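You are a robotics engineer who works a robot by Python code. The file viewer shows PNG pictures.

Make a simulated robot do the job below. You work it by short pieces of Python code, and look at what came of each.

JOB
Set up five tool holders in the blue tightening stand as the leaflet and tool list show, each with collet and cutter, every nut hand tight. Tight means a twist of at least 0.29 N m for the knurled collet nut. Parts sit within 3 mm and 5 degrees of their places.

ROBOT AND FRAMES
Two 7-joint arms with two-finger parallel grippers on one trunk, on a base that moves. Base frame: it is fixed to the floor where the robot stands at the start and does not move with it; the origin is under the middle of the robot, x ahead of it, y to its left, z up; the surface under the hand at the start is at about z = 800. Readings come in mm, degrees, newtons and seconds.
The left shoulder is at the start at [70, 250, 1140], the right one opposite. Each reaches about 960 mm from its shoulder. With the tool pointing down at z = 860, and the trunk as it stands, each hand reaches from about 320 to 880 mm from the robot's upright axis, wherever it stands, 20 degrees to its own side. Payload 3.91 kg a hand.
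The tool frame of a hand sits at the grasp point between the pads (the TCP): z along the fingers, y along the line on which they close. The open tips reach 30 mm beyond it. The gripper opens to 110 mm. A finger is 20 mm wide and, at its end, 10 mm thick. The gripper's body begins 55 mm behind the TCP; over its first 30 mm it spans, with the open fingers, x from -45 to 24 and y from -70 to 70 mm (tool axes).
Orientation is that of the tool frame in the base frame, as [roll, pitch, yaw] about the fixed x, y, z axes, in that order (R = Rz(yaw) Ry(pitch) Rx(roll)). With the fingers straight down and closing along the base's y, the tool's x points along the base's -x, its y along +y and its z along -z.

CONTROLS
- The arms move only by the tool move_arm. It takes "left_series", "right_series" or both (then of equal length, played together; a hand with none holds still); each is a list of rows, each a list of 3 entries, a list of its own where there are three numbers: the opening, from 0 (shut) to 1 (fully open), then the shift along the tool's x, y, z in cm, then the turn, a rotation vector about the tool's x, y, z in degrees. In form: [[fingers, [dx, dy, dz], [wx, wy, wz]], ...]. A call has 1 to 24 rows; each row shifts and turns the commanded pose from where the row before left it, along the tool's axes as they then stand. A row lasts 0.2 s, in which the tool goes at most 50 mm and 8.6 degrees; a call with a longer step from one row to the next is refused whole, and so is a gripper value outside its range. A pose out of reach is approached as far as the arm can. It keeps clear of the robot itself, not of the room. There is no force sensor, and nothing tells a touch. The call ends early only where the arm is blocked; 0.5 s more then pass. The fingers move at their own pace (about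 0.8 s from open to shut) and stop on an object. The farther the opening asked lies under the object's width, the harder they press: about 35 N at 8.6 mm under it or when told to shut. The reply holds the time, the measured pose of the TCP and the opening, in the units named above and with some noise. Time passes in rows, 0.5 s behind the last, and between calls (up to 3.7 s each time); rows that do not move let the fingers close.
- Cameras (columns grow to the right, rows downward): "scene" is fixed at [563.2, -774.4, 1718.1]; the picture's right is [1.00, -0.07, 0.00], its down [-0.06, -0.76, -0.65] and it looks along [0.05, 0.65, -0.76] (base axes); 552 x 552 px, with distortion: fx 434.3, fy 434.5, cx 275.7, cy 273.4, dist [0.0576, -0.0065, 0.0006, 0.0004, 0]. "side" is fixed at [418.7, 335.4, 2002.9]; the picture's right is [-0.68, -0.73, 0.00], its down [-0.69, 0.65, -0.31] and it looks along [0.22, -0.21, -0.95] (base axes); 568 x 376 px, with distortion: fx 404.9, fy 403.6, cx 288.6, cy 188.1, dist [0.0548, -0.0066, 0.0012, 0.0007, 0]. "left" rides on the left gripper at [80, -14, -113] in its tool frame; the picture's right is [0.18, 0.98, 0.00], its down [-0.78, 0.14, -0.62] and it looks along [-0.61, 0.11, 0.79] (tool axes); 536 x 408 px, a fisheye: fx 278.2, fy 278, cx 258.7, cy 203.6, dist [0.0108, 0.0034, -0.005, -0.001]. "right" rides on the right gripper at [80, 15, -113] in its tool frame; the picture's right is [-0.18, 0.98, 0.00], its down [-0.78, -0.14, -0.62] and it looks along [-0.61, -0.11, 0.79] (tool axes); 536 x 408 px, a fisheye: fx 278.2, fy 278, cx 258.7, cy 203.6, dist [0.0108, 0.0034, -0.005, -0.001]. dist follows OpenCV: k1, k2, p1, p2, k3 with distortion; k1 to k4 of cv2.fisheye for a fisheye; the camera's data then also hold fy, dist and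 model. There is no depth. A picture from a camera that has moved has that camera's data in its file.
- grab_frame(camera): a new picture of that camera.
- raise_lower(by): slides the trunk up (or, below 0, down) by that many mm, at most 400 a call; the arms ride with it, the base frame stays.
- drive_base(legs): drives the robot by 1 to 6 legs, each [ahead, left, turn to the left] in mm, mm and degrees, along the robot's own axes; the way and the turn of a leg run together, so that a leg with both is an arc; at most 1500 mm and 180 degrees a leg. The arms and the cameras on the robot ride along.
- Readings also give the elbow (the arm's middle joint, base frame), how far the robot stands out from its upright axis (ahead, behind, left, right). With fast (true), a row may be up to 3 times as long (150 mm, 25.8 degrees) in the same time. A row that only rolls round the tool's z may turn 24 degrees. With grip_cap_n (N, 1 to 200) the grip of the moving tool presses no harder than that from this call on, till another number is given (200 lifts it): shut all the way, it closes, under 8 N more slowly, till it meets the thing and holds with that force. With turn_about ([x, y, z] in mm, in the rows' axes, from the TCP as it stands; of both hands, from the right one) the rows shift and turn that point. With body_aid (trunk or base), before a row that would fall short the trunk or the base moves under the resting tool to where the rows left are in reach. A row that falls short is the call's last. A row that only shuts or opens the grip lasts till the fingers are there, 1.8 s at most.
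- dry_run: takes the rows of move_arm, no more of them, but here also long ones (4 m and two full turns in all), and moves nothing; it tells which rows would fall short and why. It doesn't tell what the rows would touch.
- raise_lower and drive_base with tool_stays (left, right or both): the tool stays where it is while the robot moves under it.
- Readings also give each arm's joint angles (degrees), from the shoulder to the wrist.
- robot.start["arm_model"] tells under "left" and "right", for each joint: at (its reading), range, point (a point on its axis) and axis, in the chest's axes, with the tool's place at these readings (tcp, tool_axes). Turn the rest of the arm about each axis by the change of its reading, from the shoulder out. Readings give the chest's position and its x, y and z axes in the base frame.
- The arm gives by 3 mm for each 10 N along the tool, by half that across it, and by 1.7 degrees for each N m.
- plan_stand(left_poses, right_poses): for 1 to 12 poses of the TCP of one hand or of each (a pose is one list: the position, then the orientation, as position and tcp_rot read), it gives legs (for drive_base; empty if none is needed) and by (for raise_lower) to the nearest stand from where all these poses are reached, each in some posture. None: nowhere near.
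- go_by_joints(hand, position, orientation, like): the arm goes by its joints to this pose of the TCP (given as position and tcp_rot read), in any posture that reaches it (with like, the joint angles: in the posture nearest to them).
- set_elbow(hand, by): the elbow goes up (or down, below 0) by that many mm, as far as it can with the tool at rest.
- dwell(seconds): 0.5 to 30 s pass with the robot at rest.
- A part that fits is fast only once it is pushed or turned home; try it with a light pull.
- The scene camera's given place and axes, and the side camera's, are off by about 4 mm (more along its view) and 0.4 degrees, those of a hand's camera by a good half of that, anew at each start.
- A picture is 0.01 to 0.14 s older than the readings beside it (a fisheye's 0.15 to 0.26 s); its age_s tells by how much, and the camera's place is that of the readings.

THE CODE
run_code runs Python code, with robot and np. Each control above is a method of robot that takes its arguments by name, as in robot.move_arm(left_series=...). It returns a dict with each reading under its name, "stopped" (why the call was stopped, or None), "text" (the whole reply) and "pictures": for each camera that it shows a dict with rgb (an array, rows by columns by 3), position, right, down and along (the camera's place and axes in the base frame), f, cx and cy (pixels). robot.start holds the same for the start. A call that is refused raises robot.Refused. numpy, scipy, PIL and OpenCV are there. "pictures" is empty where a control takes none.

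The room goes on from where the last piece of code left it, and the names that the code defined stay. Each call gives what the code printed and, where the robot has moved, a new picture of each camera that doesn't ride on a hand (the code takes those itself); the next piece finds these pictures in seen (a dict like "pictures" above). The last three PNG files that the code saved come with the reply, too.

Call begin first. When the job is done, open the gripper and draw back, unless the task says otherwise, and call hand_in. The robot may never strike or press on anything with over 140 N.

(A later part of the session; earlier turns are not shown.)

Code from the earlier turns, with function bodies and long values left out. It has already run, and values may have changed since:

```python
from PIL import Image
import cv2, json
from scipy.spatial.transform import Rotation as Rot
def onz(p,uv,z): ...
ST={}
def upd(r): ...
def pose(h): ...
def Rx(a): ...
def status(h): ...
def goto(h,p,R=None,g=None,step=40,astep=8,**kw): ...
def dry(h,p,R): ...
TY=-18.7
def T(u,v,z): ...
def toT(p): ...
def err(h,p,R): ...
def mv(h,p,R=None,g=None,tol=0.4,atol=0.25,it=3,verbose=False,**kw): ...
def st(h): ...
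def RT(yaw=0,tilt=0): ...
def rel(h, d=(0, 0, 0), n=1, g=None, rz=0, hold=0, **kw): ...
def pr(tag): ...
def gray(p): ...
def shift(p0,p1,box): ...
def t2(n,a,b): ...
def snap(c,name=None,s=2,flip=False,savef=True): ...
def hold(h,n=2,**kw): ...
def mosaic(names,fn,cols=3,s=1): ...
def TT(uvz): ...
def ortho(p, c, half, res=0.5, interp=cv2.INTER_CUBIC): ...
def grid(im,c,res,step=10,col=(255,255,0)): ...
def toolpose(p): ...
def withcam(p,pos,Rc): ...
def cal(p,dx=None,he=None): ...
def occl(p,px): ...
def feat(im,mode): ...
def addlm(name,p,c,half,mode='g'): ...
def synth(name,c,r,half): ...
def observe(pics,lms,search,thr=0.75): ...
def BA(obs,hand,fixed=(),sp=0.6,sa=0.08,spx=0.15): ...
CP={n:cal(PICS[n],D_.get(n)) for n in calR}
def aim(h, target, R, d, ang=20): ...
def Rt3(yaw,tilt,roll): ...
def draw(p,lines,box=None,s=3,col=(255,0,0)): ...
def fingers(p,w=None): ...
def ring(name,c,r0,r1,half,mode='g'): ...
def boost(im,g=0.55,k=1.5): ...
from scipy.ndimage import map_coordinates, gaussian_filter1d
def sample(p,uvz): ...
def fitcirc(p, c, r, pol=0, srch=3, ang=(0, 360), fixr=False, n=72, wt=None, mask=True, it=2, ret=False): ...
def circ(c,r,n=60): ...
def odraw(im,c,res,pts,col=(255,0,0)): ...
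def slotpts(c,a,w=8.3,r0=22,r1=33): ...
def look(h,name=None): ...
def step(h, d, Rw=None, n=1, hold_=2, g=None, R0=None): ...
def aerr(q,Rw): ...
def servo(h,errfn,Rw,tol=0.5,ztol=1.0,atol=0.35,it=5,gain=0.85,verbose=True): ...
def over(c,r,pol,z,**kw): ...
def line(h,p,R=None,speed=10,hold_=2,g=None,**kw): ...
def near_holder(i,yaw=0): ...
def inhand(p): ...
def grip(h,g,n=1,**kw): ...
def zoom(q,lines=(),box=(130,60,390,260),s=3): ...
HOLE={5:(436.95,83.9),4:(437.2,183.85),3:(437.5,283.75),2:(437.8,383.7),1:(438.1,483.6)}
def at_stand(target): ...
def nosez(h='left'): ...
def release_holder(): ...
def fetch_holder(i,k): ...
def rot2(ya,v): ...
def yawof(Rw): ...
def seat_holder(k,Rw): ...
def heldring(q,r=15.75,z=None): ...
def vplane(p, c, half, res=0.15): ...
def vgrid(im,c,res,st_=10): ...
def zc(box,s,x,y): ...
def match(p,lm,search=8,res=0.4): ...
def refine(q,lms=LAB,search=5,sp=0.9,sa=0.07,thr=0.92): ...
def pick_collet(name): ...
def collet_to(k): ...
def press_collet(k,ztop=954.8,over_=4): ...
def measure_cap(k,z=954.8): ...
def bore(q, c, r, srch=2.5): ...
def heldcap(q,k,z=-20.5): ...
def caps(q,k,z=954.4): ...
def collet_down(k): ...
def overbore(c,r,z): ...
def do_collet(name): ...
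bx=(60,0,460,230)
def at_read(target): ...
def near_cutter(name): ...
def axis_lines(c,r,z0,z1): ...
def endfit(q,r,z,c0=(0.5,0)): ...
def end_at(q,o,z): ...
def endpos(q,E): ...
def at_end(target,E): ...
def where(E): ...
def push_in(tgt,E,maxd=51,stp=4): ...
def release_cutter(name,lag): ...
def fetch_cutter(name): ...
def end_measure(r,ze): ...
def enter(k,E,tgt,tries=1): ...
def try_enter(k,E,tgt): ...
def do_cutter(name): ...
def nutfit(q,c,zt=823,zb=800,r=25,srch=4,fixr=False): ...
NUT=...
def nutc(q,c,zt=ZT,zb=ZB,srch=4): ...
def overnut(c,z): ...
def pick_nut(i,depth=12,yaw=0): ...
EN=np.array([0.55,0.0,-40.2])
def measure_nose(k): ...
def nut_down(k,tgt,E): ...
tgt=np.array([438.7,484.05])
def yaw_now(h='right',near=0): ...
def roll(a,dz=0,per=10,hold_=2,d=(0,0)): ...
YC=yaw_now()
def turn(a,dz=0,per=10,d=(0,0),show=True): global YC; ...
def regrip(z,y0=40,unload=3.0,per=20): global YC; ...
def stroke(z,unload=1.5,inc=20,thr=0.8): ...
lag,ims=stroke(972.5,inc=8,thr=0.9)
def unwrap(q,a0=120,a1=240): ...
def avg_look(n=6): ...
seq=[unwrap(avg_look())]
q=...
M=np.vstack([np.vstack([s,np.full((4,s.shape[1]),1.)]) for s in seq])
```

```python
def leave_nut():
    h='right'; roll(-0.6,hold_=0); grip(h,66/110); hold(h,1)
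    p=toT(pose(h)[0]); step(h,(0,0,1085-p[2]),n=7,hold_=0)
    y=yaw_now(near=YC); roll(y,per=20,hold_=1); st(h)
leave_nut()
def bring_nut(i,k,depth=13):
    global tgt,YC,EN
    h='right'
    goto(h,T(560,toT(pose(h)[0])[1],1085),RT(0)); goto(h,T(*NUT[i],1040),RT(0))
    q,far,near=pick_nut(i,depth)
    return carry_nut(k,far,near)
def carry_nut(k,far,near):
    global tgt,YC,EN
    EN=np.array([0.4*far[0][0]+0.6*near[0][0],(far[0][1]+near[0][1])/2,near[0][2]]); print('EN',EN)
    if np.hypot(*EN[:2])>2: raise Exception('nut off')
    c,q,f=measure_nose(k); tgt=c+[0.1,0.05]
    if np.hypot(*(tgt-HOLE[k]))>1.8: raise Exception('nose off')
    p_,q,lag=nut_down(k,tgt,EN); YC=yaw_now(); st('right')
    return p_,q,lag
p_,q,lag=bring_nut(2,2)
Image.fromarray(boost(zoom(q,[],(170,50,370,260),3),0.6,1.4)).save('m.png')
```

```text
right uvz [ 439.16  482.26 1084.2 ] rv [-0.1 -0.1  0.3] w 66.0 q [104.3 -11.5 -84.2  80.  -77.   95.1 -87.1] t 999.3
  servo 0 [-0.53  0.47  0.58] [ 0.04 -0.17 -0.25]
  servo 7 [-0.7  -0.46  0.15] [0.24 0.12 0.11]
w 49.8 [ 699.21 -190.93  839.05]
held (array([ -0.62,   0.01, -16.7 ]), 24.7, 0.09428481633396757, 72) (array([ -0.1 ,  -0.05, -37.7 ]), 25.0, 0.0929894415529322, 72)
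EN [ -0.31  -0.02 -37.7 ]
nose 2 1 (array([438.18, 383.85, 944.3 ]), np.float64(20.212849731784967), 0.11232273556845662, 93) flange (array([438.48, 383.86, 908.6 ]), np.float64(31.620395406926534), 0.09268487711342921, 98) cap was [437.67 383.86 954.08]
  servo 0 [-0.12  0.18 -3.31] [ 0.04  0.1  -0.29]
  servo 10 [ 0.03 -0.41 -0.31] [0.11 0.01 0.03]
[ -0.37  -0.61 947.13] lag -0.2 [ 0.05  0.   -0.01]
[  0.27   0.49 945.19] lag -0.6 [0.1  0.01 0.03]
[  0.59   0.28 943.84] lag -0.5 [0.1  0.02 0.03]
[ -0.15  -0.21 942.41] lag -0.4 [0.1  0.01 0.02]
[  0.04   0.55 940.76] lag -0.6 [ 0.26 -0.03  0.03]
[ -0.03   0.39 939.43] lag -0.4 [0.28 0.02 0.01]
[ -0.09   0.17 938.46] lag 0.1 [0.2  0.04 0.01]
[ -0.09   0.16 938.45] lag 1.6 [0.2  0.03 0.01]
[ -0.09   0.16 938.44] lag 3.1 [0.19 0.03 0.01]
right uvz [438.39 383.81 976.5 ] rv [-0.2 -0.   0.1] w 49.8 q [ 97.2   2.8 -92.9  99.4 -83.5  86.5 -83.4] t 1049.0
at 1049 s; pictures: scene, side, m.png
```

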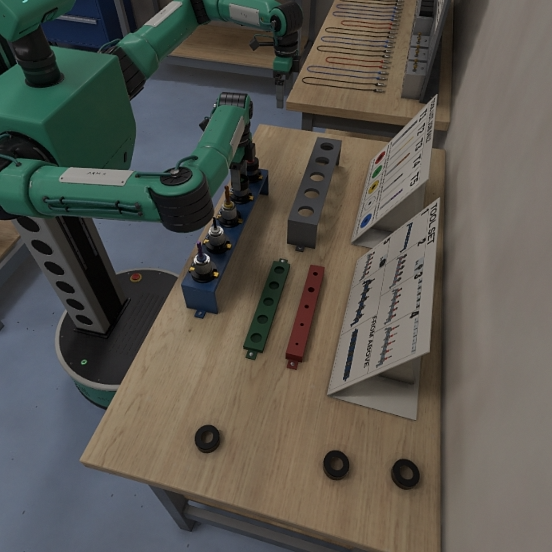

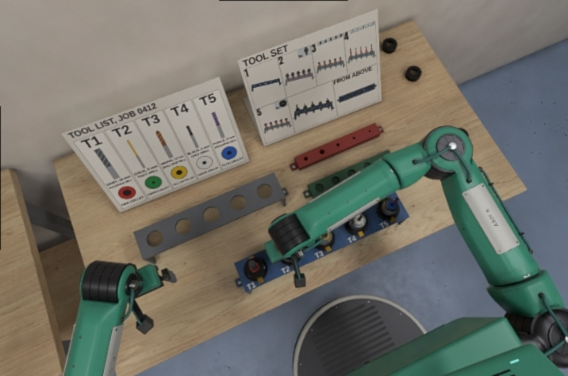

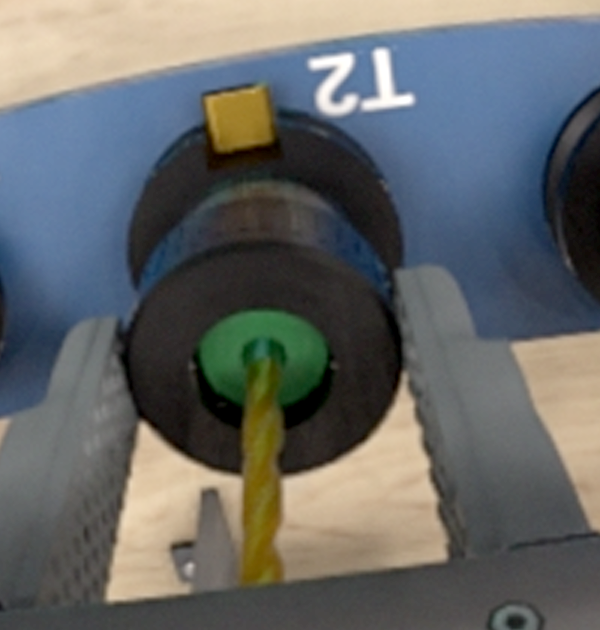

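```python
def run_stroke(inc,thr=0.7,base=0.0):
    out=[]; tot=0; hits=0
    while ST['right_joint angles'][6]+inc<163:
        lag,t,q=turn(inc,dz=-1.5*inc/360*(hits==0),show=False); tot+=inc; lag-=base
        out.append((round(YC),round(float(lag),1),round(float(t[2]),1)))
        if lag>thr: hits+=1; inc=6
        if hits>=5: break
    print(out,'w',ST['right_grip_width'],t-[*tgt,0]); return tot,hits,q
def screw(first=True,tot=0,maxs=7):
    ims=[]
    if first:
        tot,hits,q=run_stroke(30,thr=9)
    un=3.0 if first else 1.5
    for s in range(maxs):
        ztop=max(953.6,960.0-tot*1.5/360)
        im=regrip(ztop+18.3,unload=un); un=1.5; ims.append(im); step('right',(0,0,-1.0),hold_=0)
        a,hits,q=run_stroke(30 if tot<1050 else 12); tot+=a; print('total',tot,'hits',hits)
        if hits>=5: break
    return tot,hits,ims[-2:]+[boost(zoom(q,[],(170,50,370,260),3),0.6,1.4)]
tot,hits,ims=screw()
mosaic(ims,'m.png',3,0.8)
```

```text
[(-30, 0.3, 975.9), (-60, 0.1, 976.9), (-90, 0.1, 976.2), (-120, 0.1, 975.8), (-150, -0.2, 976.3), (-180, -0.0, 975.4), (-210, -0.2, 975.3), (-240, 0.2, 975.7)] w 49.8 [  0.43   0.18 975.67]
  servo 0 [ 0.41 -0.78  2.23] [ 0.28 -0.33 -0.06]
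  servo 3 [ 0.06 -0.32 -0.26] [-0.12 -0.07  0.01]
gripped [  0.14   0.15 977.74] 40.000000000000014 49.1 [95.3, 3.1, -91.3, 99.6, -84.9, 87.9, -123.3]
[(10, -0.1, 977.5), (-20, -0.1, 977.1), (-50, -0.4, 977.4), (-80, -0.1, 977.7), (-110, -0.0, 977.9), (-140, -0.1, 977.7), (-170, -0.1, 977.3), (-200, -0.1, 976.7), (-230, 0.0, 976.2)] w 49.1 [  1.07  -0.28 976.19]
total 510 hits 0
  servo 0 [-0.95  0.31 -1.82] [-0.3  -0.15 -0.15]
  servo 4 [ 0.14 -0.39 -0.42] [-0.19  0.19  0.01]
gripped [  0.47   0.19 975.68] 40.000000000000014 48.9 [95.2, 3.1, -91.0, 99.7, -85.2, 88.2, -123.1]
[(10, 0.0, 975.5), (-20, 0.0, 975.2), (-50, -0.1, 975.7), (-80, -0.0, 975.8), (-110, -0.3, 975.5), (-140, 0.0, 974.4), (-170, -0.3, 974.5), (-200, 0.0, 974.5), (-230, 0.2, 974.0)] w 48.9 [  0.12  -0.2  973.99]
total 780 hits 0
  servo 0 [-0.21 -0.5  -1.04] [ 0.15 -0.17  0.26]
  servo 8 [-0.26 -0.36 -0.37] [ 0.24  0.1  -0.01]
gripped [  0.11  -0.36 975.23] 39.899825466853265 49.1 [94.8, 3.1, -90.9, 99.6, -85.3, 88.3, -123.3]
[(10, 0.4, 975.0), (-20, 0.5, 974.6), (-50, 0.0, 975.7), (-80, 0.3, 975.2), (-110, 0.2, 975.1), (-140, 0.2, 974.7), (-170, 0.0, 974.6), (-200, 0.0, 974.1), (-230, -0.3, 973.6)] w 49.1 [  1.11  -0.58 973.61]
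total 1050 hits 0
  servo 0 [-0.06 -0.23 -0.97] [ 0.08 -0.15  0.08]
  servo 2 [ 0.16 -0.13  0.51] [ 0.15  0.19 -0.14]
gripped [  0.19   0.05 973.74] 40.2000872665069 48.9 [94.2, 3.2, -90.6, 99.8, -86.1, 88.7, -123.3]
[(28, 0.1, 973.5), (16, -0.1, 973.4), (4, -0.0, 973.3), (-8, -0.1, 973.3), (-20, -0.2, 973.1), (-32, -0.3, 973.2), (-44, -0.1, 973.1), (-56, -0.4, 974.4), (-68, -0.1, 973.7), (-80, -0.3, 974.3), (-92, -0.1, 973.1), (-104, -0.0, 973.2), (-116, -0.3, 973.1), (-128, -0.0, 973.1), (-140, -0.1, 973.1), (-152, -0.1, 973.0), (-164, -0.1, 972.4), (-176, 0.1, 972.4), (-188, -0.1, 972.5), (-200, 0.1, 972.2), (-212, -0.1, 972.0), (-224, -0.0, 972.7), (-236, -0.0, 972.4), (-248, -0.1, 972.5)] w 48.8 [  0.46  -0.1  972.48]
total 1338 hits 0
  servo 0 [-0.65  0.54 -1.6 ] [-0.24 -0.14  0.  ]
  servo 1 [ 0.22 -0.24  0.33] [-0.1  -0.18  0.1 ]
gripped [ -0.15  -0.02 972.39] 39.89973819994761 49.4 [94.1, 2.9, -90.6, 99.9, -86.6, 89.0, -122.5]
[(28, -0.1, 972.3), (16, -0.2, 972.2), (4, 0.2, 972.1), (-8, 0.2, 972.1), (-20, -0.1, 972.0), (-32, -0.1, 972.1), (-44, 0.2, 972.1), (-56, 0.0, 972.9), (-68, 0.6, 972.7), (-80, 0.6, 972.1), (-92, 0.7, 972.7), (-98, 0.9, 972.5), (-104, 0.6, 972.6), (-110, 0.4, 972.4), (-116, 1.1, 972.6), (-122, 0.9, 972.3), (-128, 1.2, 971.8)] w 48.9 [  0.61   0.88 971.78]
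total 1506 hits 5
at 1170 s; pictures: scene, side, m.png
```

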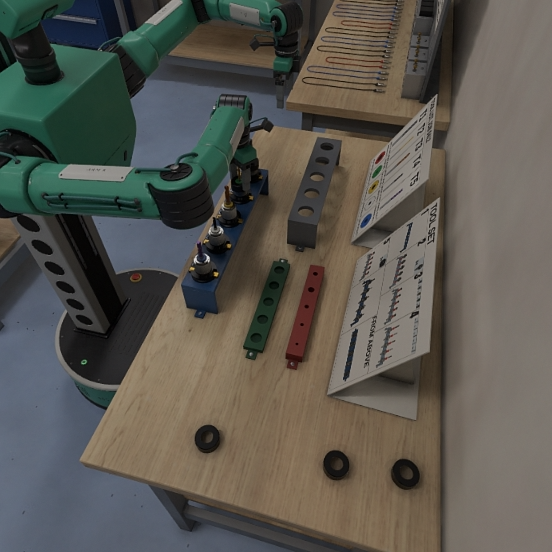

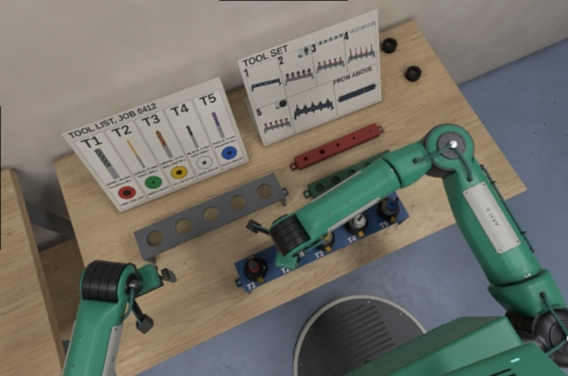

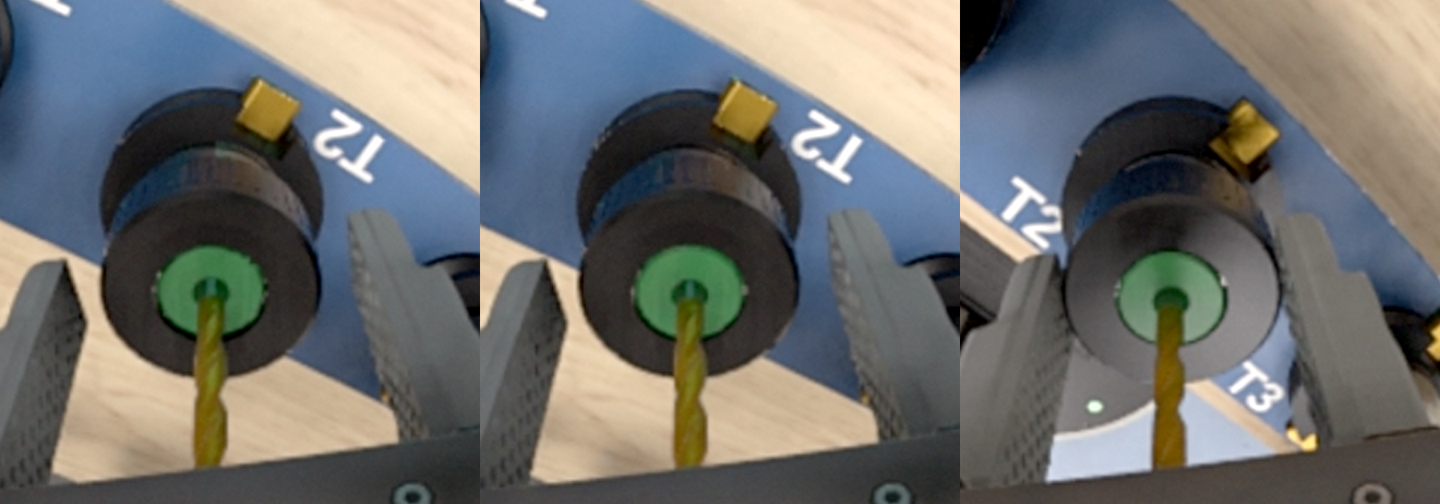

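```python
def knurl_phase(q):
    q=refine(q); cam=toT(q['position']); a=np.degrees(np.arctan2(cam[1]-tgt[1],cam[0]-tgt[0]))
    f=fitcirc(q,(*tgt,954),12,0,1.5,fixr=True,ang=(a-100,a+100)); c=f[0] if f else tgt
    th=np.radians(np.arange(a-55,a+55,0.25)); zz=np.arange(936,951,0.5)
    P=np.stack([c[0]+np.cos(th)[None,:]*25+0*zz[:,None],c[1]+np.sin(th)[None,:]*25+0*zz[:,None],zz[:,None]+0*th[None,:]],-1)
    I,_=sample(q,P); g=np.log(I.mean(2)+8); g=g-gaussian_filter1d(g,20,axis=1); g=np.clip(g,-0.15,0.05).mean(0); g-=g.mean()
    z=(g*np.hanning(len(g))*np.exp(-36j*th)).sum()
    return round(float(np.degrees(np.angle(z))/36%10),1),round(float(abs(z)),2)
def snug(n=7):
    out=[(0,knurl_phase(avg_look(4)))]
    for i in range(n):
        if ST['right_joint angles'][6]>160: break
        lag,t,q=turn(4,show=False); out.append((round(float(lag),1),knurl_phase(avg_look(4))))
    print('lag, knurl phase:',out,t-[*tgt,0])
snug()
```

```text
lag, knurl phase: [(0, (0.1, 1.52)), (1.2, (4.5, 2.4)), (1.4, (7.0, 2.64)), (1.4, (0.6, 1.87)), (1.2, (4.6, 1.55)), (1.4, (4.8, 2.27)), (1.3, (5.2, 2.9)), (0.9, (6.5, 3.0))] [ -1.13  -0.72 972.67]
at 1175 s; pictures: scene, side
```

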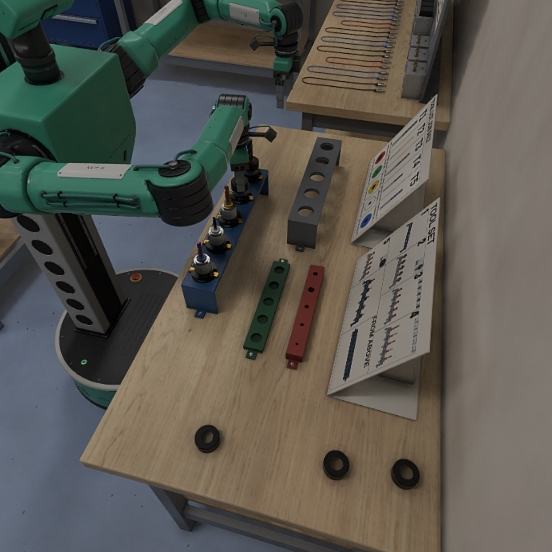

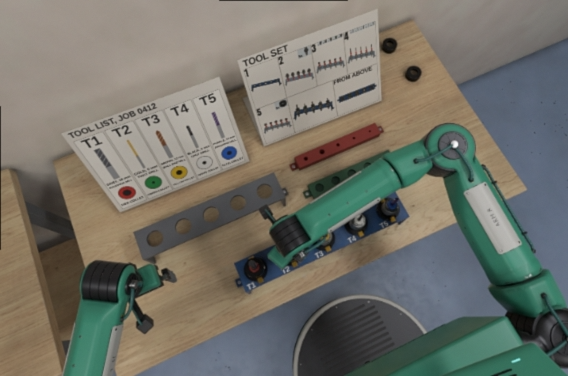

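```python
leave_nut()
p_,q,lag=bring_nut(3,3)
Image.fromarray(boost(zoom(q,[],(170,50,370,260),3),0.6,1.4)).save('m.png')
```

```text
right uvz [ 438.14  382.67 1082.6 ] rv [-0.  -0.2 -0.1] w 65.6 q [101.    2.7 -81.5  96.7 -78.3  97.3 -84. ] t 1180.4
  servo 0 [ 0.22 -0.22 -1.03] [0.31 0.36 0.11]
  servo 2 [ 0.12 -0.35 -0.22] [-0.16  0.15  0.14]
w 49.0 [ 568.23 -267.35  839.76]
held (array([ -0.07,  -0.08, -17.24]), 24.7, 0.09827745920197373, 72) (array([  0.37,  -0.15, -38.24]), 25.0, 0.015705861452950387, 72)
EN [  0.19  -0.11 -38.24]
nose 3 1 (array([436.95, 284.03, 944.3 ]), np.float64(20.205454996488246), 0.18650490719396728, 88) flange (array([437.38, 283.98, 908.6 ]), np.float64(31.610048897735957), 0.09323753536362389, 98) cap was [436.78 284.05 954.12]
  servo 0 [ 1.07 -0.11 -2.55] [0.04 0.24 0.02]
  servo 10 [0.44 0.52 0.2 ] [-0.18  0.14 -0.1 ]
[ -0.33   0.17 947.53] lag 0.7 [-0.18  0.11 -0.01]
[ -0.45  -0.46 946.17] lag 0.9 [-0.2   0.14 -0.03]
[ -0.27   0.33 944.87] lag 1.1 [-0.18  0.13 -0.02]
[  0.41  -0.11 943.18] lag 0.9 [-0.19  0.17 -0.02]
[  0.52   0.48 942.97] lag 2.2 [ 0.11  0.04 -0.01]
[  0.35   0.2  938.96] lag -0.3 [-0.07  0.16 -0.02]
[  0.38  -0.16 937.97] lag 0.2 [-0.15  0.13 -0.02]
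[  0.35  -0.15 938.02] lag 1.7 [-0.15  0.21  0.  ]
[  0.36  -0.14 938.02] lag 3.2 [-0.16  0.23  0.  ]
right uvz [436.86 284.16 976.7 ] rv [ 0.2 -0.2  0. ] w 49.0 q [ 94.3  17.5 -90.2 112.6 -86.2  89.2 -84.7] t 1227.4
at 1227 s; pictures: scene, side, m.png
```

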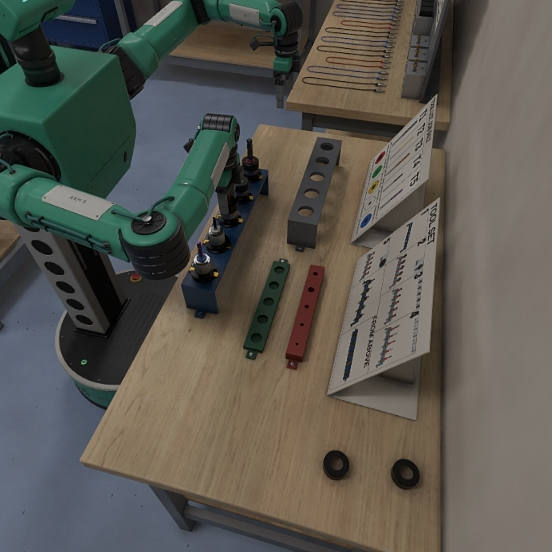

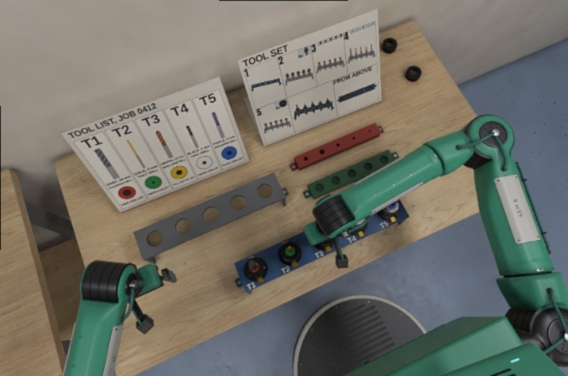

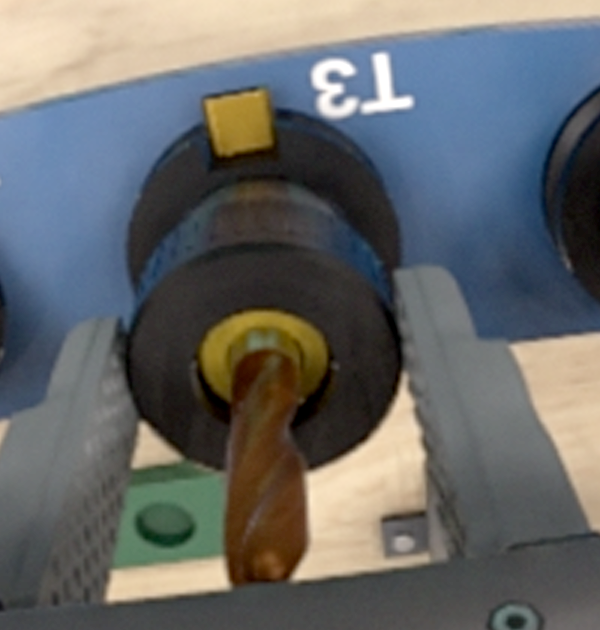

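```python
tot,hits,ims=screw()
if hits>=5: snug()
mosaic(ims,'m.png',3,0.8)
```

```text
[(-30, 0.4, 976.0), (-60, 0.2, 977.3), (-90, 0.2, 976.5), (-120, 0.4, 976.3), (-150, 0.3, 975.5), (-180, 0.4, 975.2), (-210, 0.3, 975.3), (-240, -0.1, 975.6)] w 49.0 [  1.19  -0.63 975.57]
  servo 0 [0.32 0.24 1.11] [-0.06 -0.01  0.11]
  servo 7 [-0.21 -0.   -0.62] [-0.24  0.23 -0.21]
gripped [  0.41  -0.01 977.13] 39.899999999999984 49.4 [92.2, 17.6, -89.1, 112.7, -87.9, 90.3, -124.5]
[(10, 0.0, 977.1), (-20, 0.1, 976.8), (-50, 0.0, 977.6), (-80, -0.0, 976.8), (-110, -0.3, 977.2), (-140, -0.1, 976.6), (-170, 0.1, 976.5), (-200, -0.2, 976.3), (-230, -0.1, 976.4)] w 49.4 [  0.56  -0.21 976.36]
total 510 hits 0
  servo 0 [-0.66  0.03 -2.21] [-0.18 -0.03 -0.25]
  servo 8 [-0.9   0.13 -0.04] [ 0.01 -0.16 -0.09]
gripped [  0.3    0.18 976.35] 40.20017453314672 49.1 [90.1, 17.3, -88.8, 112.4, -89.7, 91.3, -124.7]
[(10, -0.0, 976.2), (-20, -0.3, 976.2), (-50, -0.3, 977.2), (-80, -0.3, 977.1), (-110, -0.3, 976.4), (-140, -0.0, 976.3), (-170, -0.2, 976.3), (-200, -0.6, 974.8), (-230, -0.5, 975.9)] w 49.1 [  0.92  -0.57 975.93]
total 780 hits 0
  servo 0 [ 0.5   0.13 -2.13] [ 0.37 -0.06  0.07]
  servo 4 [ 0.07 -0.06 -0.56] [-0.17  0.17 -0.3 ]
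gripped [ -0.21  -0.34 974.82] 40.29999999999999 49.2 [89.7, 17.4, -89.0, 112.6, -90.2, 91.0, -124.8]
[(10, 0.1, 974.6), (-20, -0.1, 974.6), (-50, -0.1, 974.0), (-80, -0.2, 974.9), (-110, -0.2, 974.8), (-140, -0.2, 974.9), (-170, -0.4, 974.2), (-200, -0.2, 973.7), (-230, -0.1, 974.0)] w 49.2 [  1.    -0.69 973.96]
total 1050 hits 0
  servo 0 [-0.01 -0.94 -1.97] [ 0.22 -0.22  0.04]
  servo 8 [-0.39  0.14  0.85] [-0.25 -0.21 -0.28]
gripped [ -0.12  -0.45 973.06] 40.29973819994762 49.1 [87.5, 17.6, -87.0, 112.5, -91.3, 92.7, -125.0]
[(28, -0.3, 973.2), (16, -0.0, 973.1), (4, -0.3, 972.9), (-8, 0.1, 972.9), (-20, -0.2, 972.8), (-32, -0.3, 972.8), (-44, -0.4, 973.1), (-56, -0.1, 973.3), (-68, -0.1, 973.6), (-80, -0.2, 973.6), (-92, -0.2, 973.7), (-104, -0.2, 973.2), (-116, -0.0, 973.2), (-128, -0.2, 972.6), (-140, -0.2, 973.2), (-152, -0.2, 972.8), (-164, -0.2, 972.8), (-176, -0.2, 972.5), (-188, -0.4, 972.5), (-200, -0.3, 972.3), (-212, -0.2, 972.3), (-224, -0.4, 972.7), (-236, -0.1, 972.7)] w 49.1 [  0.78  -1.01 972.67]
total 1326 hits 0
  servo 0 [ 0.84  0.66 -0.85] [-0.21 -0.18 -0.05]
  servo 1 [ 0.32  0.16 -0.3 ] [-0.13 -0.18  0.24]
gripped [  0.35   0.02 973.4 ] 39.80008726650689 49.1 [86.5, 17.2, -86.0, 112.5, -92.2, 94.1, -124.4]
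[(28, 0.2, 973.5), (16, 0.3, 973.4), (4, 0.1, 973.3), (-8, 0.2, 973.1), (-20, 0.2, 973.1), (-32, 0.3, 973.1), (-44, 0.3, 973.2), (-56, 0.1, 974.2), (-68, 0.4, 974.0), (-80, 0.4, 973.9), (-92, 0.6, 973.8), (-104, 0.9, 974.1), (-110, 0.9, 973.6), (-116, 0.9, 974.0), (-122, 0.8, 973.9), (-128, 1.0, 972.9)] w 49.0 [  0.49  -0.39 972.86]
total 1494 hits 5
lag, knurl phase: [(0, (8.0, 2.02)), (1.4, (1.9, 3.11)), (0.9, (5.9, 1.69)), (1.4, (7.9, 3.58)), (1.2, (9.8, 1.99)), (1.1, (9.7, 1.87)), (1.0, (1.3, 1.81)), (0.8, (0.7, 2.62))] [  1.33  -0.3  973.14]
at 1361 s; pictures: scene, side, m.png
```

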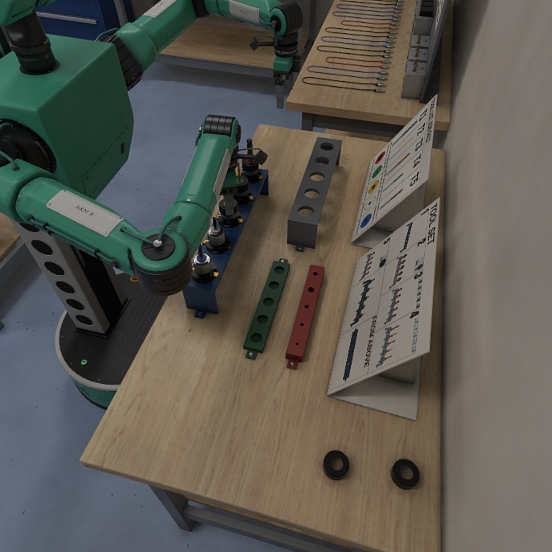

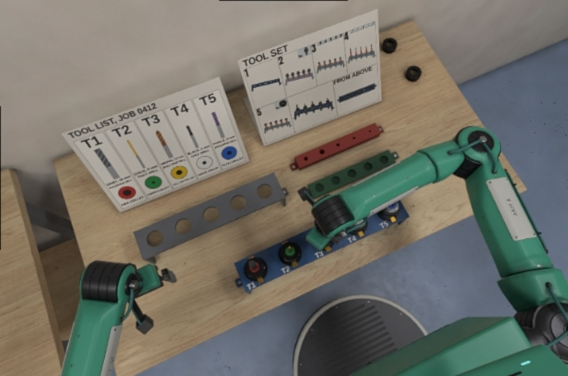

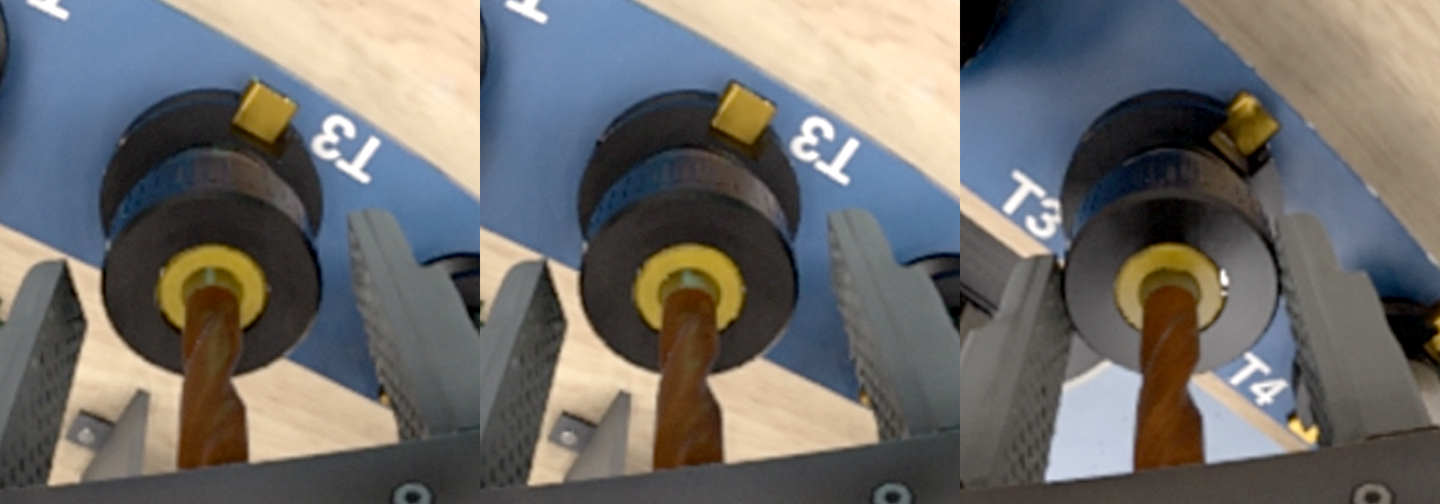

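```python
leave_nut()
goto('right',T(470,0,1100),RT(0),g=1.0); st('right')
print('wall/floor',toT(onz(CP['n4'],[zc(bx,2,5,1290-920),zc(bx,2,240,1238-920)],0)),toT(onz(CP['n5'],[zc(bx,2,5,1310-920),zc(bx,2,240,1256-920)],0)))
print('table back',toT(onz(CP['n6'],[zc(bx,2,277,378),zc(bx,2,570,348)],801)))
print('card',toT(onz(CP['n6'],[zc(bx,2,655,55),zc(bx,2,608,265)],802)))
eul=lambda R:[float(x) for x in Rot.from_matrix(R).as_euler('xyz',degrees=True)]
r=robot.plan_stand(right_poses=[[*map(float,T(*NUT[i],z)),*eul(RT(0))] for i in(4,5) for z in(840,930)]); print(r['text'])
print(ST['robot x, y, heading'],ST['stands out'])
```

```text
right uvz [ 436.67  283.78 1084.2 ] rv [-0.   0.2  0.1] w 66.2 q [ 97.3  16.7 -80.1 110.  -79.2  98.6 -84.9] t 1366.4
right uvz [ 469.51   -1.02 1097.5 ] rv [0.1 0.  0.1] w 109.8 q [  98.9   57.4  -78.6  118.9  -76.6  103.9 -116.2] t 1368.5
wall/floor [[ 1034.5  -1435.38     0.  ]
 [ 1042.03  -709.99     0.  ]] [[ 1022.13 -1474.32     0.  ]
 [ 1012.96  -721.94     0.  ]]
table back [[1027.02 -363.31  801.  ]
 [1047.16 -128.07  801.  ]]
card [[ 792.76 -106.93  802.  ]
 [ 946.86 -112.2   802.  ]]
legs: [[75.0, -375.0, 0.0], [0.0, 0.0, 60.0]]
by: 0.0
[71.1, 252.2, -18.2] [551.0, 290.0, 711.0, 651.0]
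at 1369 s; pictures: scene, side
```

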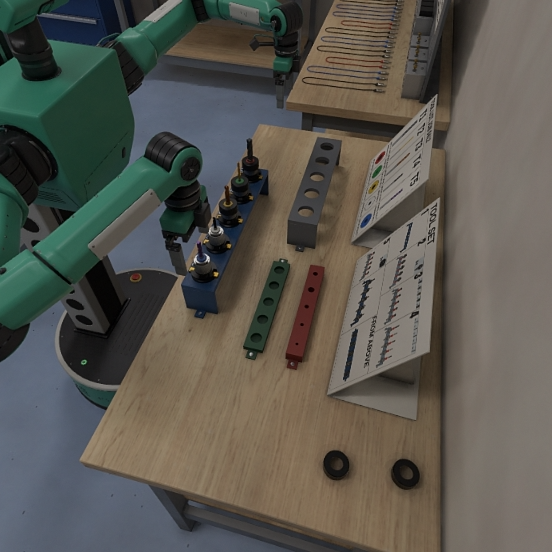

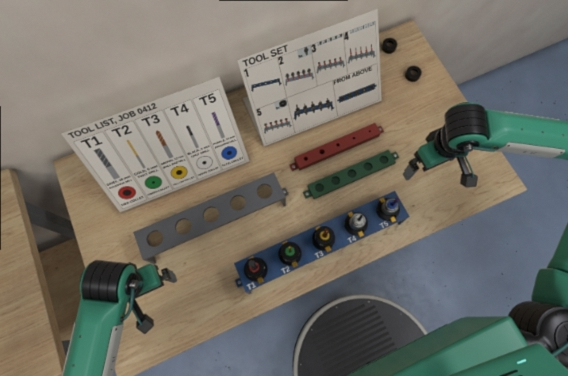

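```python
goto('left',T(430,650,1130),RT(10)); st('left')
goto('right',T(480,0,1120),RT(0))
def base_now():
    x,y,hd=ST['robot x, y, heading']; p=toT([x,y,0]); return p[0],p[1],hd-TY
def drive_to(u,v,hd,turn_first=True):
    u0,v0,h0=base_now(); a=np.radians(hd if turn_first else h0); du,dv=u-u0,v-v0
    leg=[float(du*np.cos(a)+dv*np.sin(a)),float(-du*np.sin(a)+dv*np.cos(a)),0.]; tr=[0.,0.,float(hd-h0)]
    r=upd(robot.drive_base(legs=[tr,leg] if turn_first else [leg,tr])); print(base_now(),r['stopped'])
B0=base_now(); print(B0)
drive_to(-5,-20,30); st('right'); st('left')
```

```text
left uvz [ 424.75  651.79 1132.5 ] rv [0.3  0.03 9.9 ] w 109.8 q [ 130.7   74.2 -107.   118.6  -70.   104.4 -125.1] t 1369.6
(np.float64(-13.511945477964924), np.float64(261.68201567819006), 0.5)
(np.float64(2.283910235695067), np.float64(-22.030745653184038), 30.1) None
right uvz [ 554.56   -4.01 1122.1 ] rv [-0.02 -0.32 29.7 ] w 109.8 q [ 104.5   55.2  -80.   115.   -73.1  105.8 -116.8] t 1374.6
left uvz [ 184.8   533.51 1132.3 ] rv [ 0.25  0.2  39.5 ] w 109.8 q [ 130.7   74.  -106.2  118.2  -69.4  105.1 -125.1] t 1374.6
at 1375 s; pictures: scene, side
```

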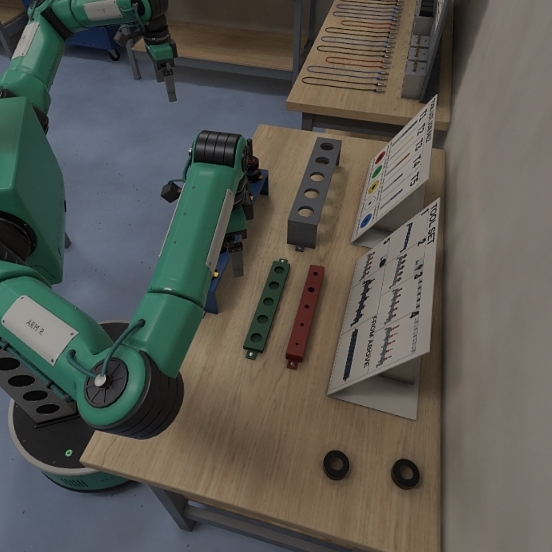

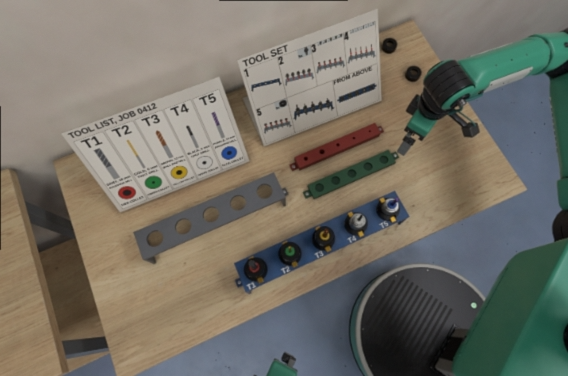

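```python
goto('right',T(660,-235,1020),RT(0),g=68/110); st('right')
Rw=RT(0,20)
print(dry('right',T(940,-233,885),Rw))
goto('right',T(850,-235,940),Rw); hold('right',2); st('right'); qa=look('right')
print(nutc(qa,NUT[5],srch=6),nutc(qa,NUT[4],srch=6))
line('right',T(930,-233,900),Rw,speed=20); st('right'); qb=look('right')
far,near=nutc(qb,NUT[5],srch=6); print(far,near)
print(dry('right',T(956,-233,840),Rw))
Image.fromarray(boost(zoom(qb,[circ(far[0],24.7),circ(near[0],25)],(60,0,460,260),3),0.7,1.3)).save('m.png')
```

```text
right uvz [ 656.32 -236.35 1017.5 ] rv [0.2 0.1 0.1] w 68.6 q [  91.8   85.9  -81.4  110.3  -86.1   99.5 -125.4] t 1376.5
every row is in reach
right uvz [ 849.49 -231.88  942.2 ] rv [ -0.06 -19.9    0.18] w 68.6 q [  85.3   73.   -87.7   84.4 -105.1   72.9 -136.4] t 1378.8
((array([ 960.19, -232.65,  822.5 ]), 24.7, 0.10073788740749734, 71), (array([ 961.34, -232.79,  801.5 ]), 25.0, 0.18593290027939702, 72)) ((array([ 828.97, -251.28,  822.5 ]), 24.7, 0.09949869893092611, 72), (array([ 829.38, -251.39,  801.5 ]), 25.0, 0.08686521227878963, 72))
right uvz [ 932.99 -234.34  898.  ] rv [ -0.07 -20.1   -0.4 ] w 68.6 q [  82.7   62.1  -87.7   61.8 -102.    67.3 -147.3] t 1380.7
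(array([ 960.45, -232.7 ,  822.5 ]), 24.7, 0.1941822359454619, 72) (array([ 961.76, -232.76,  801.5 ]), 25.0, 0.10010068880207079, 72)
every row is in reach
at 1381 s; pictures: scene, side, m.png
```

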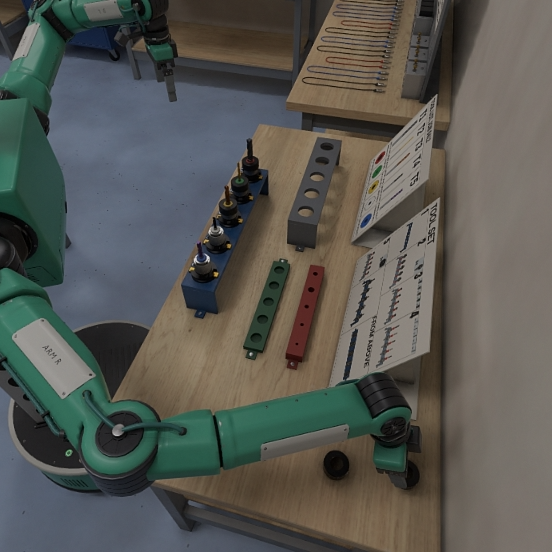

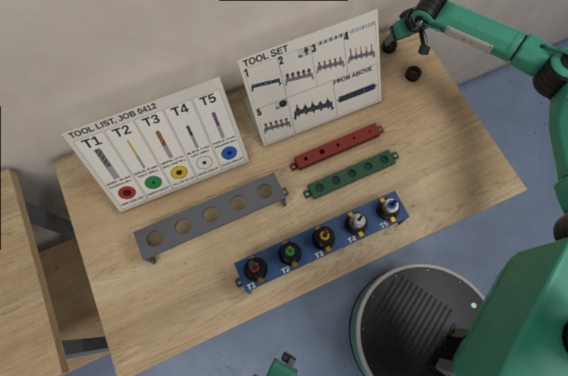

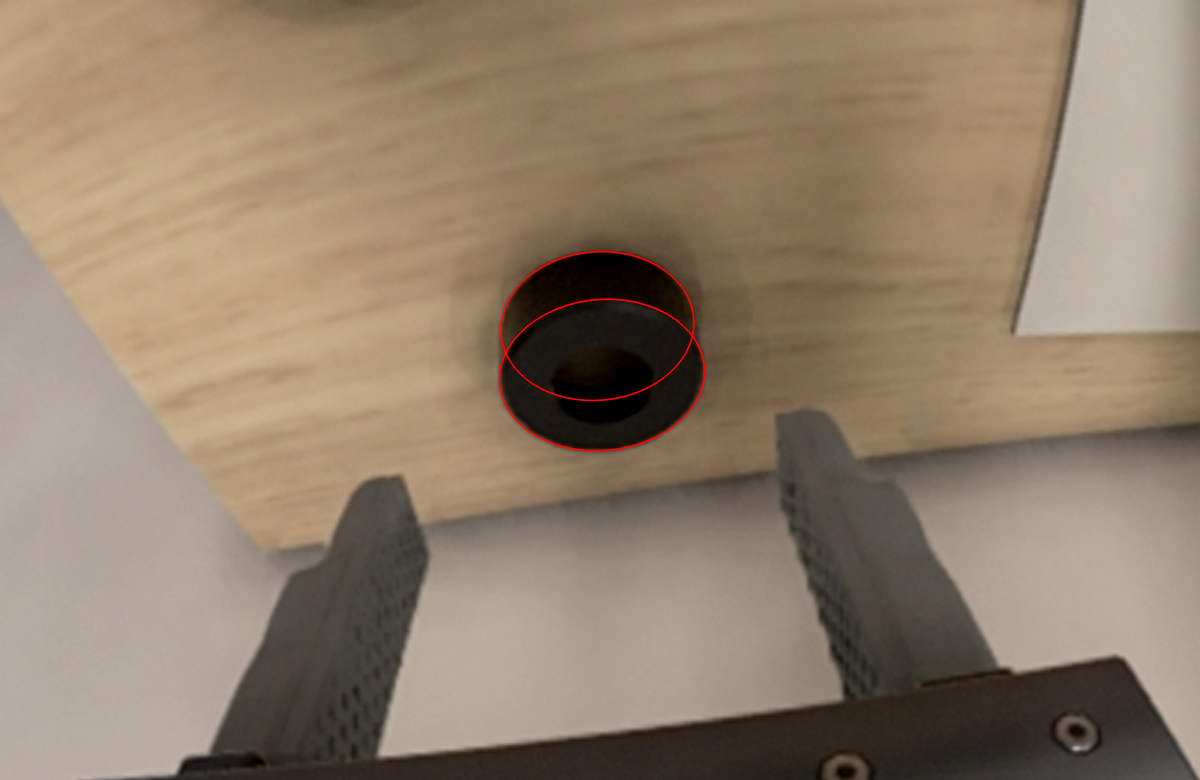

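```python
NUT[5]=np.array([961.0,-232.7]); NUT[4]=np.array([829.2,-251.3])
def overnut_t(c,z,du):
    f=overnut(c,z); return lambda q: f(q)+np.array([du,0,0])
line('right',T(952.6,-232.7,868),Rw,speed=12)
servo('right',overnut_t(NUT[5],868,-8.4),Rw,tol=1.2,ztol=2,it=3)
step('right',(0,0,-28),n=4)
q,e=servo('right',overnut_t(NUT[5],839,-8.4),Rw,tol=1.0,ztol=1.2,it=4)
grip('right',0,2,grip_cap_n=200); hold('right',3); st('right'); zg=toT(look('right')['tcp'])[2]
step('right',(-10,0,70),n=5); qh=look('right'); a=boost(zoom(qh,[],(150,50,390,260),3),0.7,1.3)
if abs(ST['right_grip_width']-49.3)>2: raise Exception('no grip')
line('right',T(640,-200,910),Rw,speed=30); line('right',T(640,-200,zg+8),Rw,speed=12)
servo('right',at_read((640,-200,zg+5)),Rw,tol=3,ztol=1.2,it=3)
step('right',(0,0,-6),n=3); st('right')
grip('right',68/110); hold('right',2); step('right',(0,0,70),n=5)
q=look('right'); far,near=nutc(q,(648.4,-200),srch=6); print(far,near)
mosaic([a,boost(zoom(q,[circ(far[0],24.7),circ(near[0],25)],(150,20,390,230),3),0.7,1.3)],'m.png',2)
```

```text
servo 0 [ 0.79  0.77 -1.71] [ 0.17  0.06 -0.21]
  servo 0 [ 0.16 -0.8  -2.41] [ 0.09  0.07 -0.23]
  servo 2 [ 0.34 -0.77 -0.25] [ 0.22 -0.   -0.16]
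right uvz [ 953.22 -232.35  839.1 ] rv [ -0.06 -19.7    0.18] w 49.0 q [  77.5   56.8  -87.5   51.8 -100.    61.7 -151.9] t 1387.2
  servo 0 [-1.12 -1.11 -6.18] [-0.02  0.05  0.04]
  servo 1 [-0.05  0.49 -0.34] [-0.07  0.01  0.05]
right uvz [ 639.27 -199.05  839.9 ] rv [ -0.1  -20.2   -0.02] w 49.0 q [  74.2   85.7  -94.4  122.7 -122.7   67.5 -104.3] t 1396.1
(array([ 647.55, -199.25,  822.5 ]), 24.7, 0.09767140659289275, 72) (array([ 648.21, -199.25,  801.5 ]), 25.0, 0.015762607026164943, 72)
at 1399 s; pictures: scene, side, m.png
```

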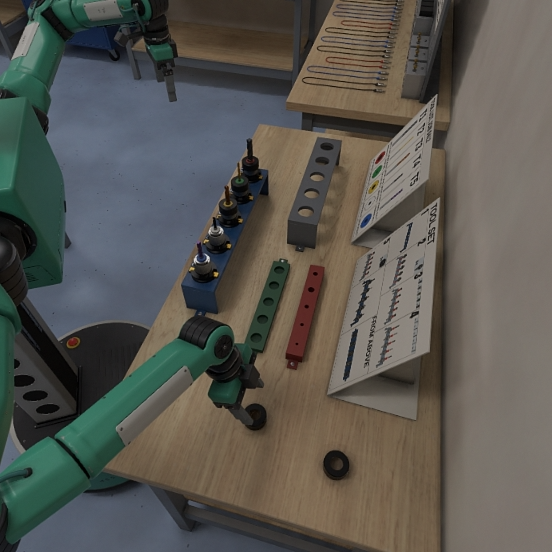

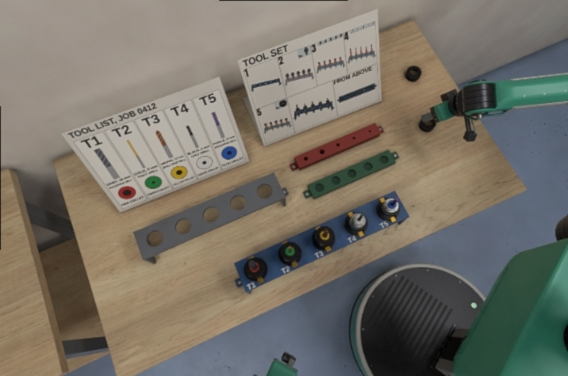

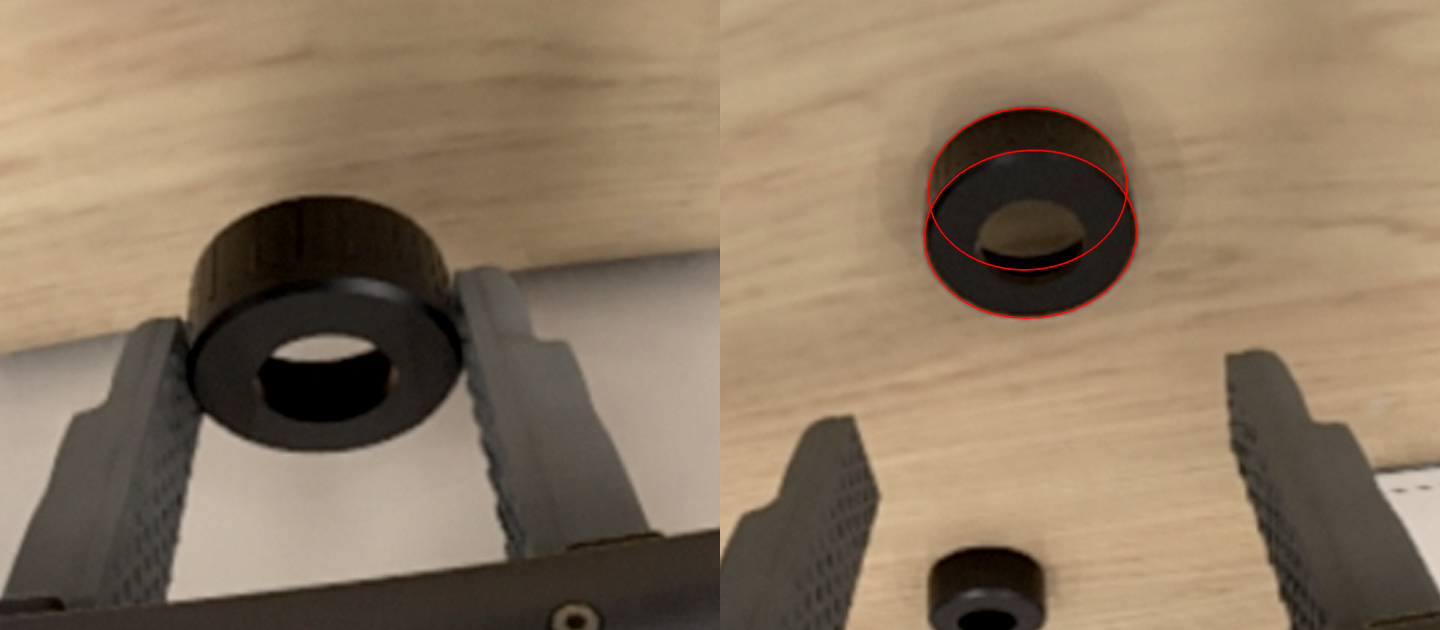

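```python
NUT[5]=np.array([648.0,-199.3])
goto('right',T(740,-240,950),RT(0)); print(dry('right',T(*NUT[4],840),RT(0)))
q,far,near=pick_nut(4,13)
line('right',T(700,-240,1050),RT(0),speed=30,hold_=0); line('right',T(555,-20,1120),RT(29.6),speed=30,astep=5)
drive_to(B0[0]-3,B0[1],0.4,turn_first=False); st('right'); st('left')
far2,near2=nutc(inhand(look('right')),(0,0),far[0][2],near[0][2],2.5); print(far2,near2)
```

```text
every row is in reach
  servo 0 [-0.74 -1.83 -3.01] [-0.01 -0.04  0.08]
  servo 5 [ 0.35 -0.2   0.09] [ 0.05 -0.05  0.08]
w 49.4 [ 829.4  -250.01  838.69]
held (array([  0.14,  -0.02, -16.55]), 24.7, 0.09980175713909745, 72) (array([  0.66,  -0.09, -37.55]), 25.0, 0.049997990252505176, 72)
(np.float64(-21.991854509541977), np.float64(269.5801890629783), 0.3000000000000007) None
right uvz [ 458.92   -0.28 1119.1 ] rv [-0.3  0.1 -0.3] w 49.4 q [ 103.7   57.8  -79.   116.7  -73.1  106.6 -117.3] t 1421.1
left uvz [ 413.25  663.63 1131.5 ] rv [ 0.19  0.12 10.  ] w 109.8 q [ 130.2   74.  -105.7  118.2  -69.5  105.2 -125.1] t 1421.1
(array([ -0.02,  -0.25, -16.55]), 24.7, 0.09352709312365981, 72) (array([  0.74,  -0.14, -37.55]), 25.0, 0.014973244268515984, 64)
at 1421 s; pictures: scene, side
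```

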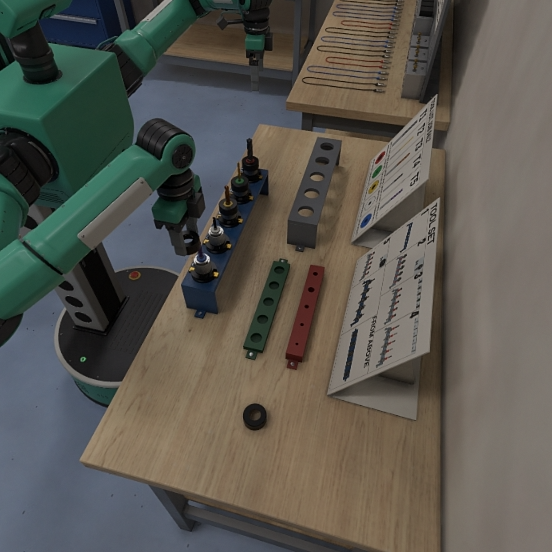

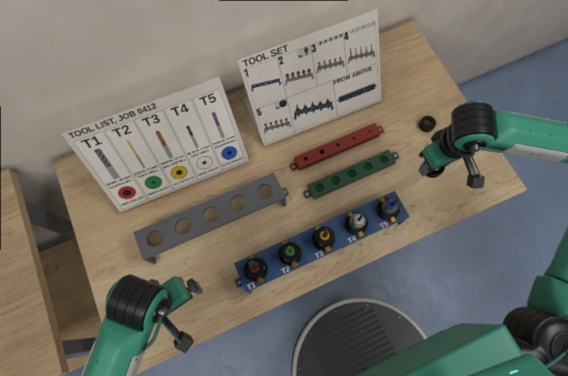

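```python
line('right',T(450,170,1100),RT(0),speed=30); q=refine(look('right')); print(q['nobs'],toT(q['dx'][:3]),q['dx'][3:])
if q['nobs']<2 or np.linalg.norm(q['dx'][:3])>3.5: raise Exception('check place')
p_,q,lag=carry_nut(4,far,near)
Image.fromarray(boost(zoom(q,[],(170,50,370,260),3),0.6,1.4)).save('m.png')
```

```text
2 [-0.58  0.77 -0.42] [ 0.02  0.   -0.01]
EN [  0.45  -0.06 -37.55]
nose 4 1 (array([437.59, 183.86, 944.3 ]), np.float64(20.23981833355532), 0.11049630521184284, 100) flange (array([437.84, 183.83, 908.6 ]), np.float64(31.62667211023623), 0.09852546660372141, 99) cap was [437.16 183.49 954.73]
  servo 0 [-0.62 -0.59  0.16] [ 0.1   0.02 -0.1 ]
  servo 10 [-0.52 -0.43  0.34] [ 0.04 -0.17 -0.05]
[ -0.75   0.21 946.77] lag 0.1 [ 0.03 -0.2  -0.03]
[ -0.39  -0.02 945.54] lag 0.4 [ 0.04 -0.18 -0.05]
[ -0.04   0.48 943.69] lag 0.0 [ 0.02 -0.24 -0.05]
[  0.66   0.11 941.62] lag -0.5 [ 0.03 -0.2  -0.06]
[ -0.23  -0.2  939.18] lag -1.5 [ 0.02 -0.2  -0.04]
[ -0.23  -0.36 938.04] lag -1.1 [ 0.02 -0.27 -0.05]
[  0.03  -0.07 938.09] lag 0.4 [ 0.08 -0.21 -0.03]
[  0.05  -0.11 938.08] lag 1.9 [ 0.07 -0.19 -0.04]
[ -0.22   0.09 938.07] lag 3.4 [ 0.07 -0.19 -0.03]
right uvz [437.63 184.24 976.8 ] rv [-0.1  0.2  0.1] w 49.4 q [ 93.2  34.3 -89.  120.5 -86.3  91.1 -93.4] t 1449.0
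at 1449 s; pictures: scene, side, m.png
```

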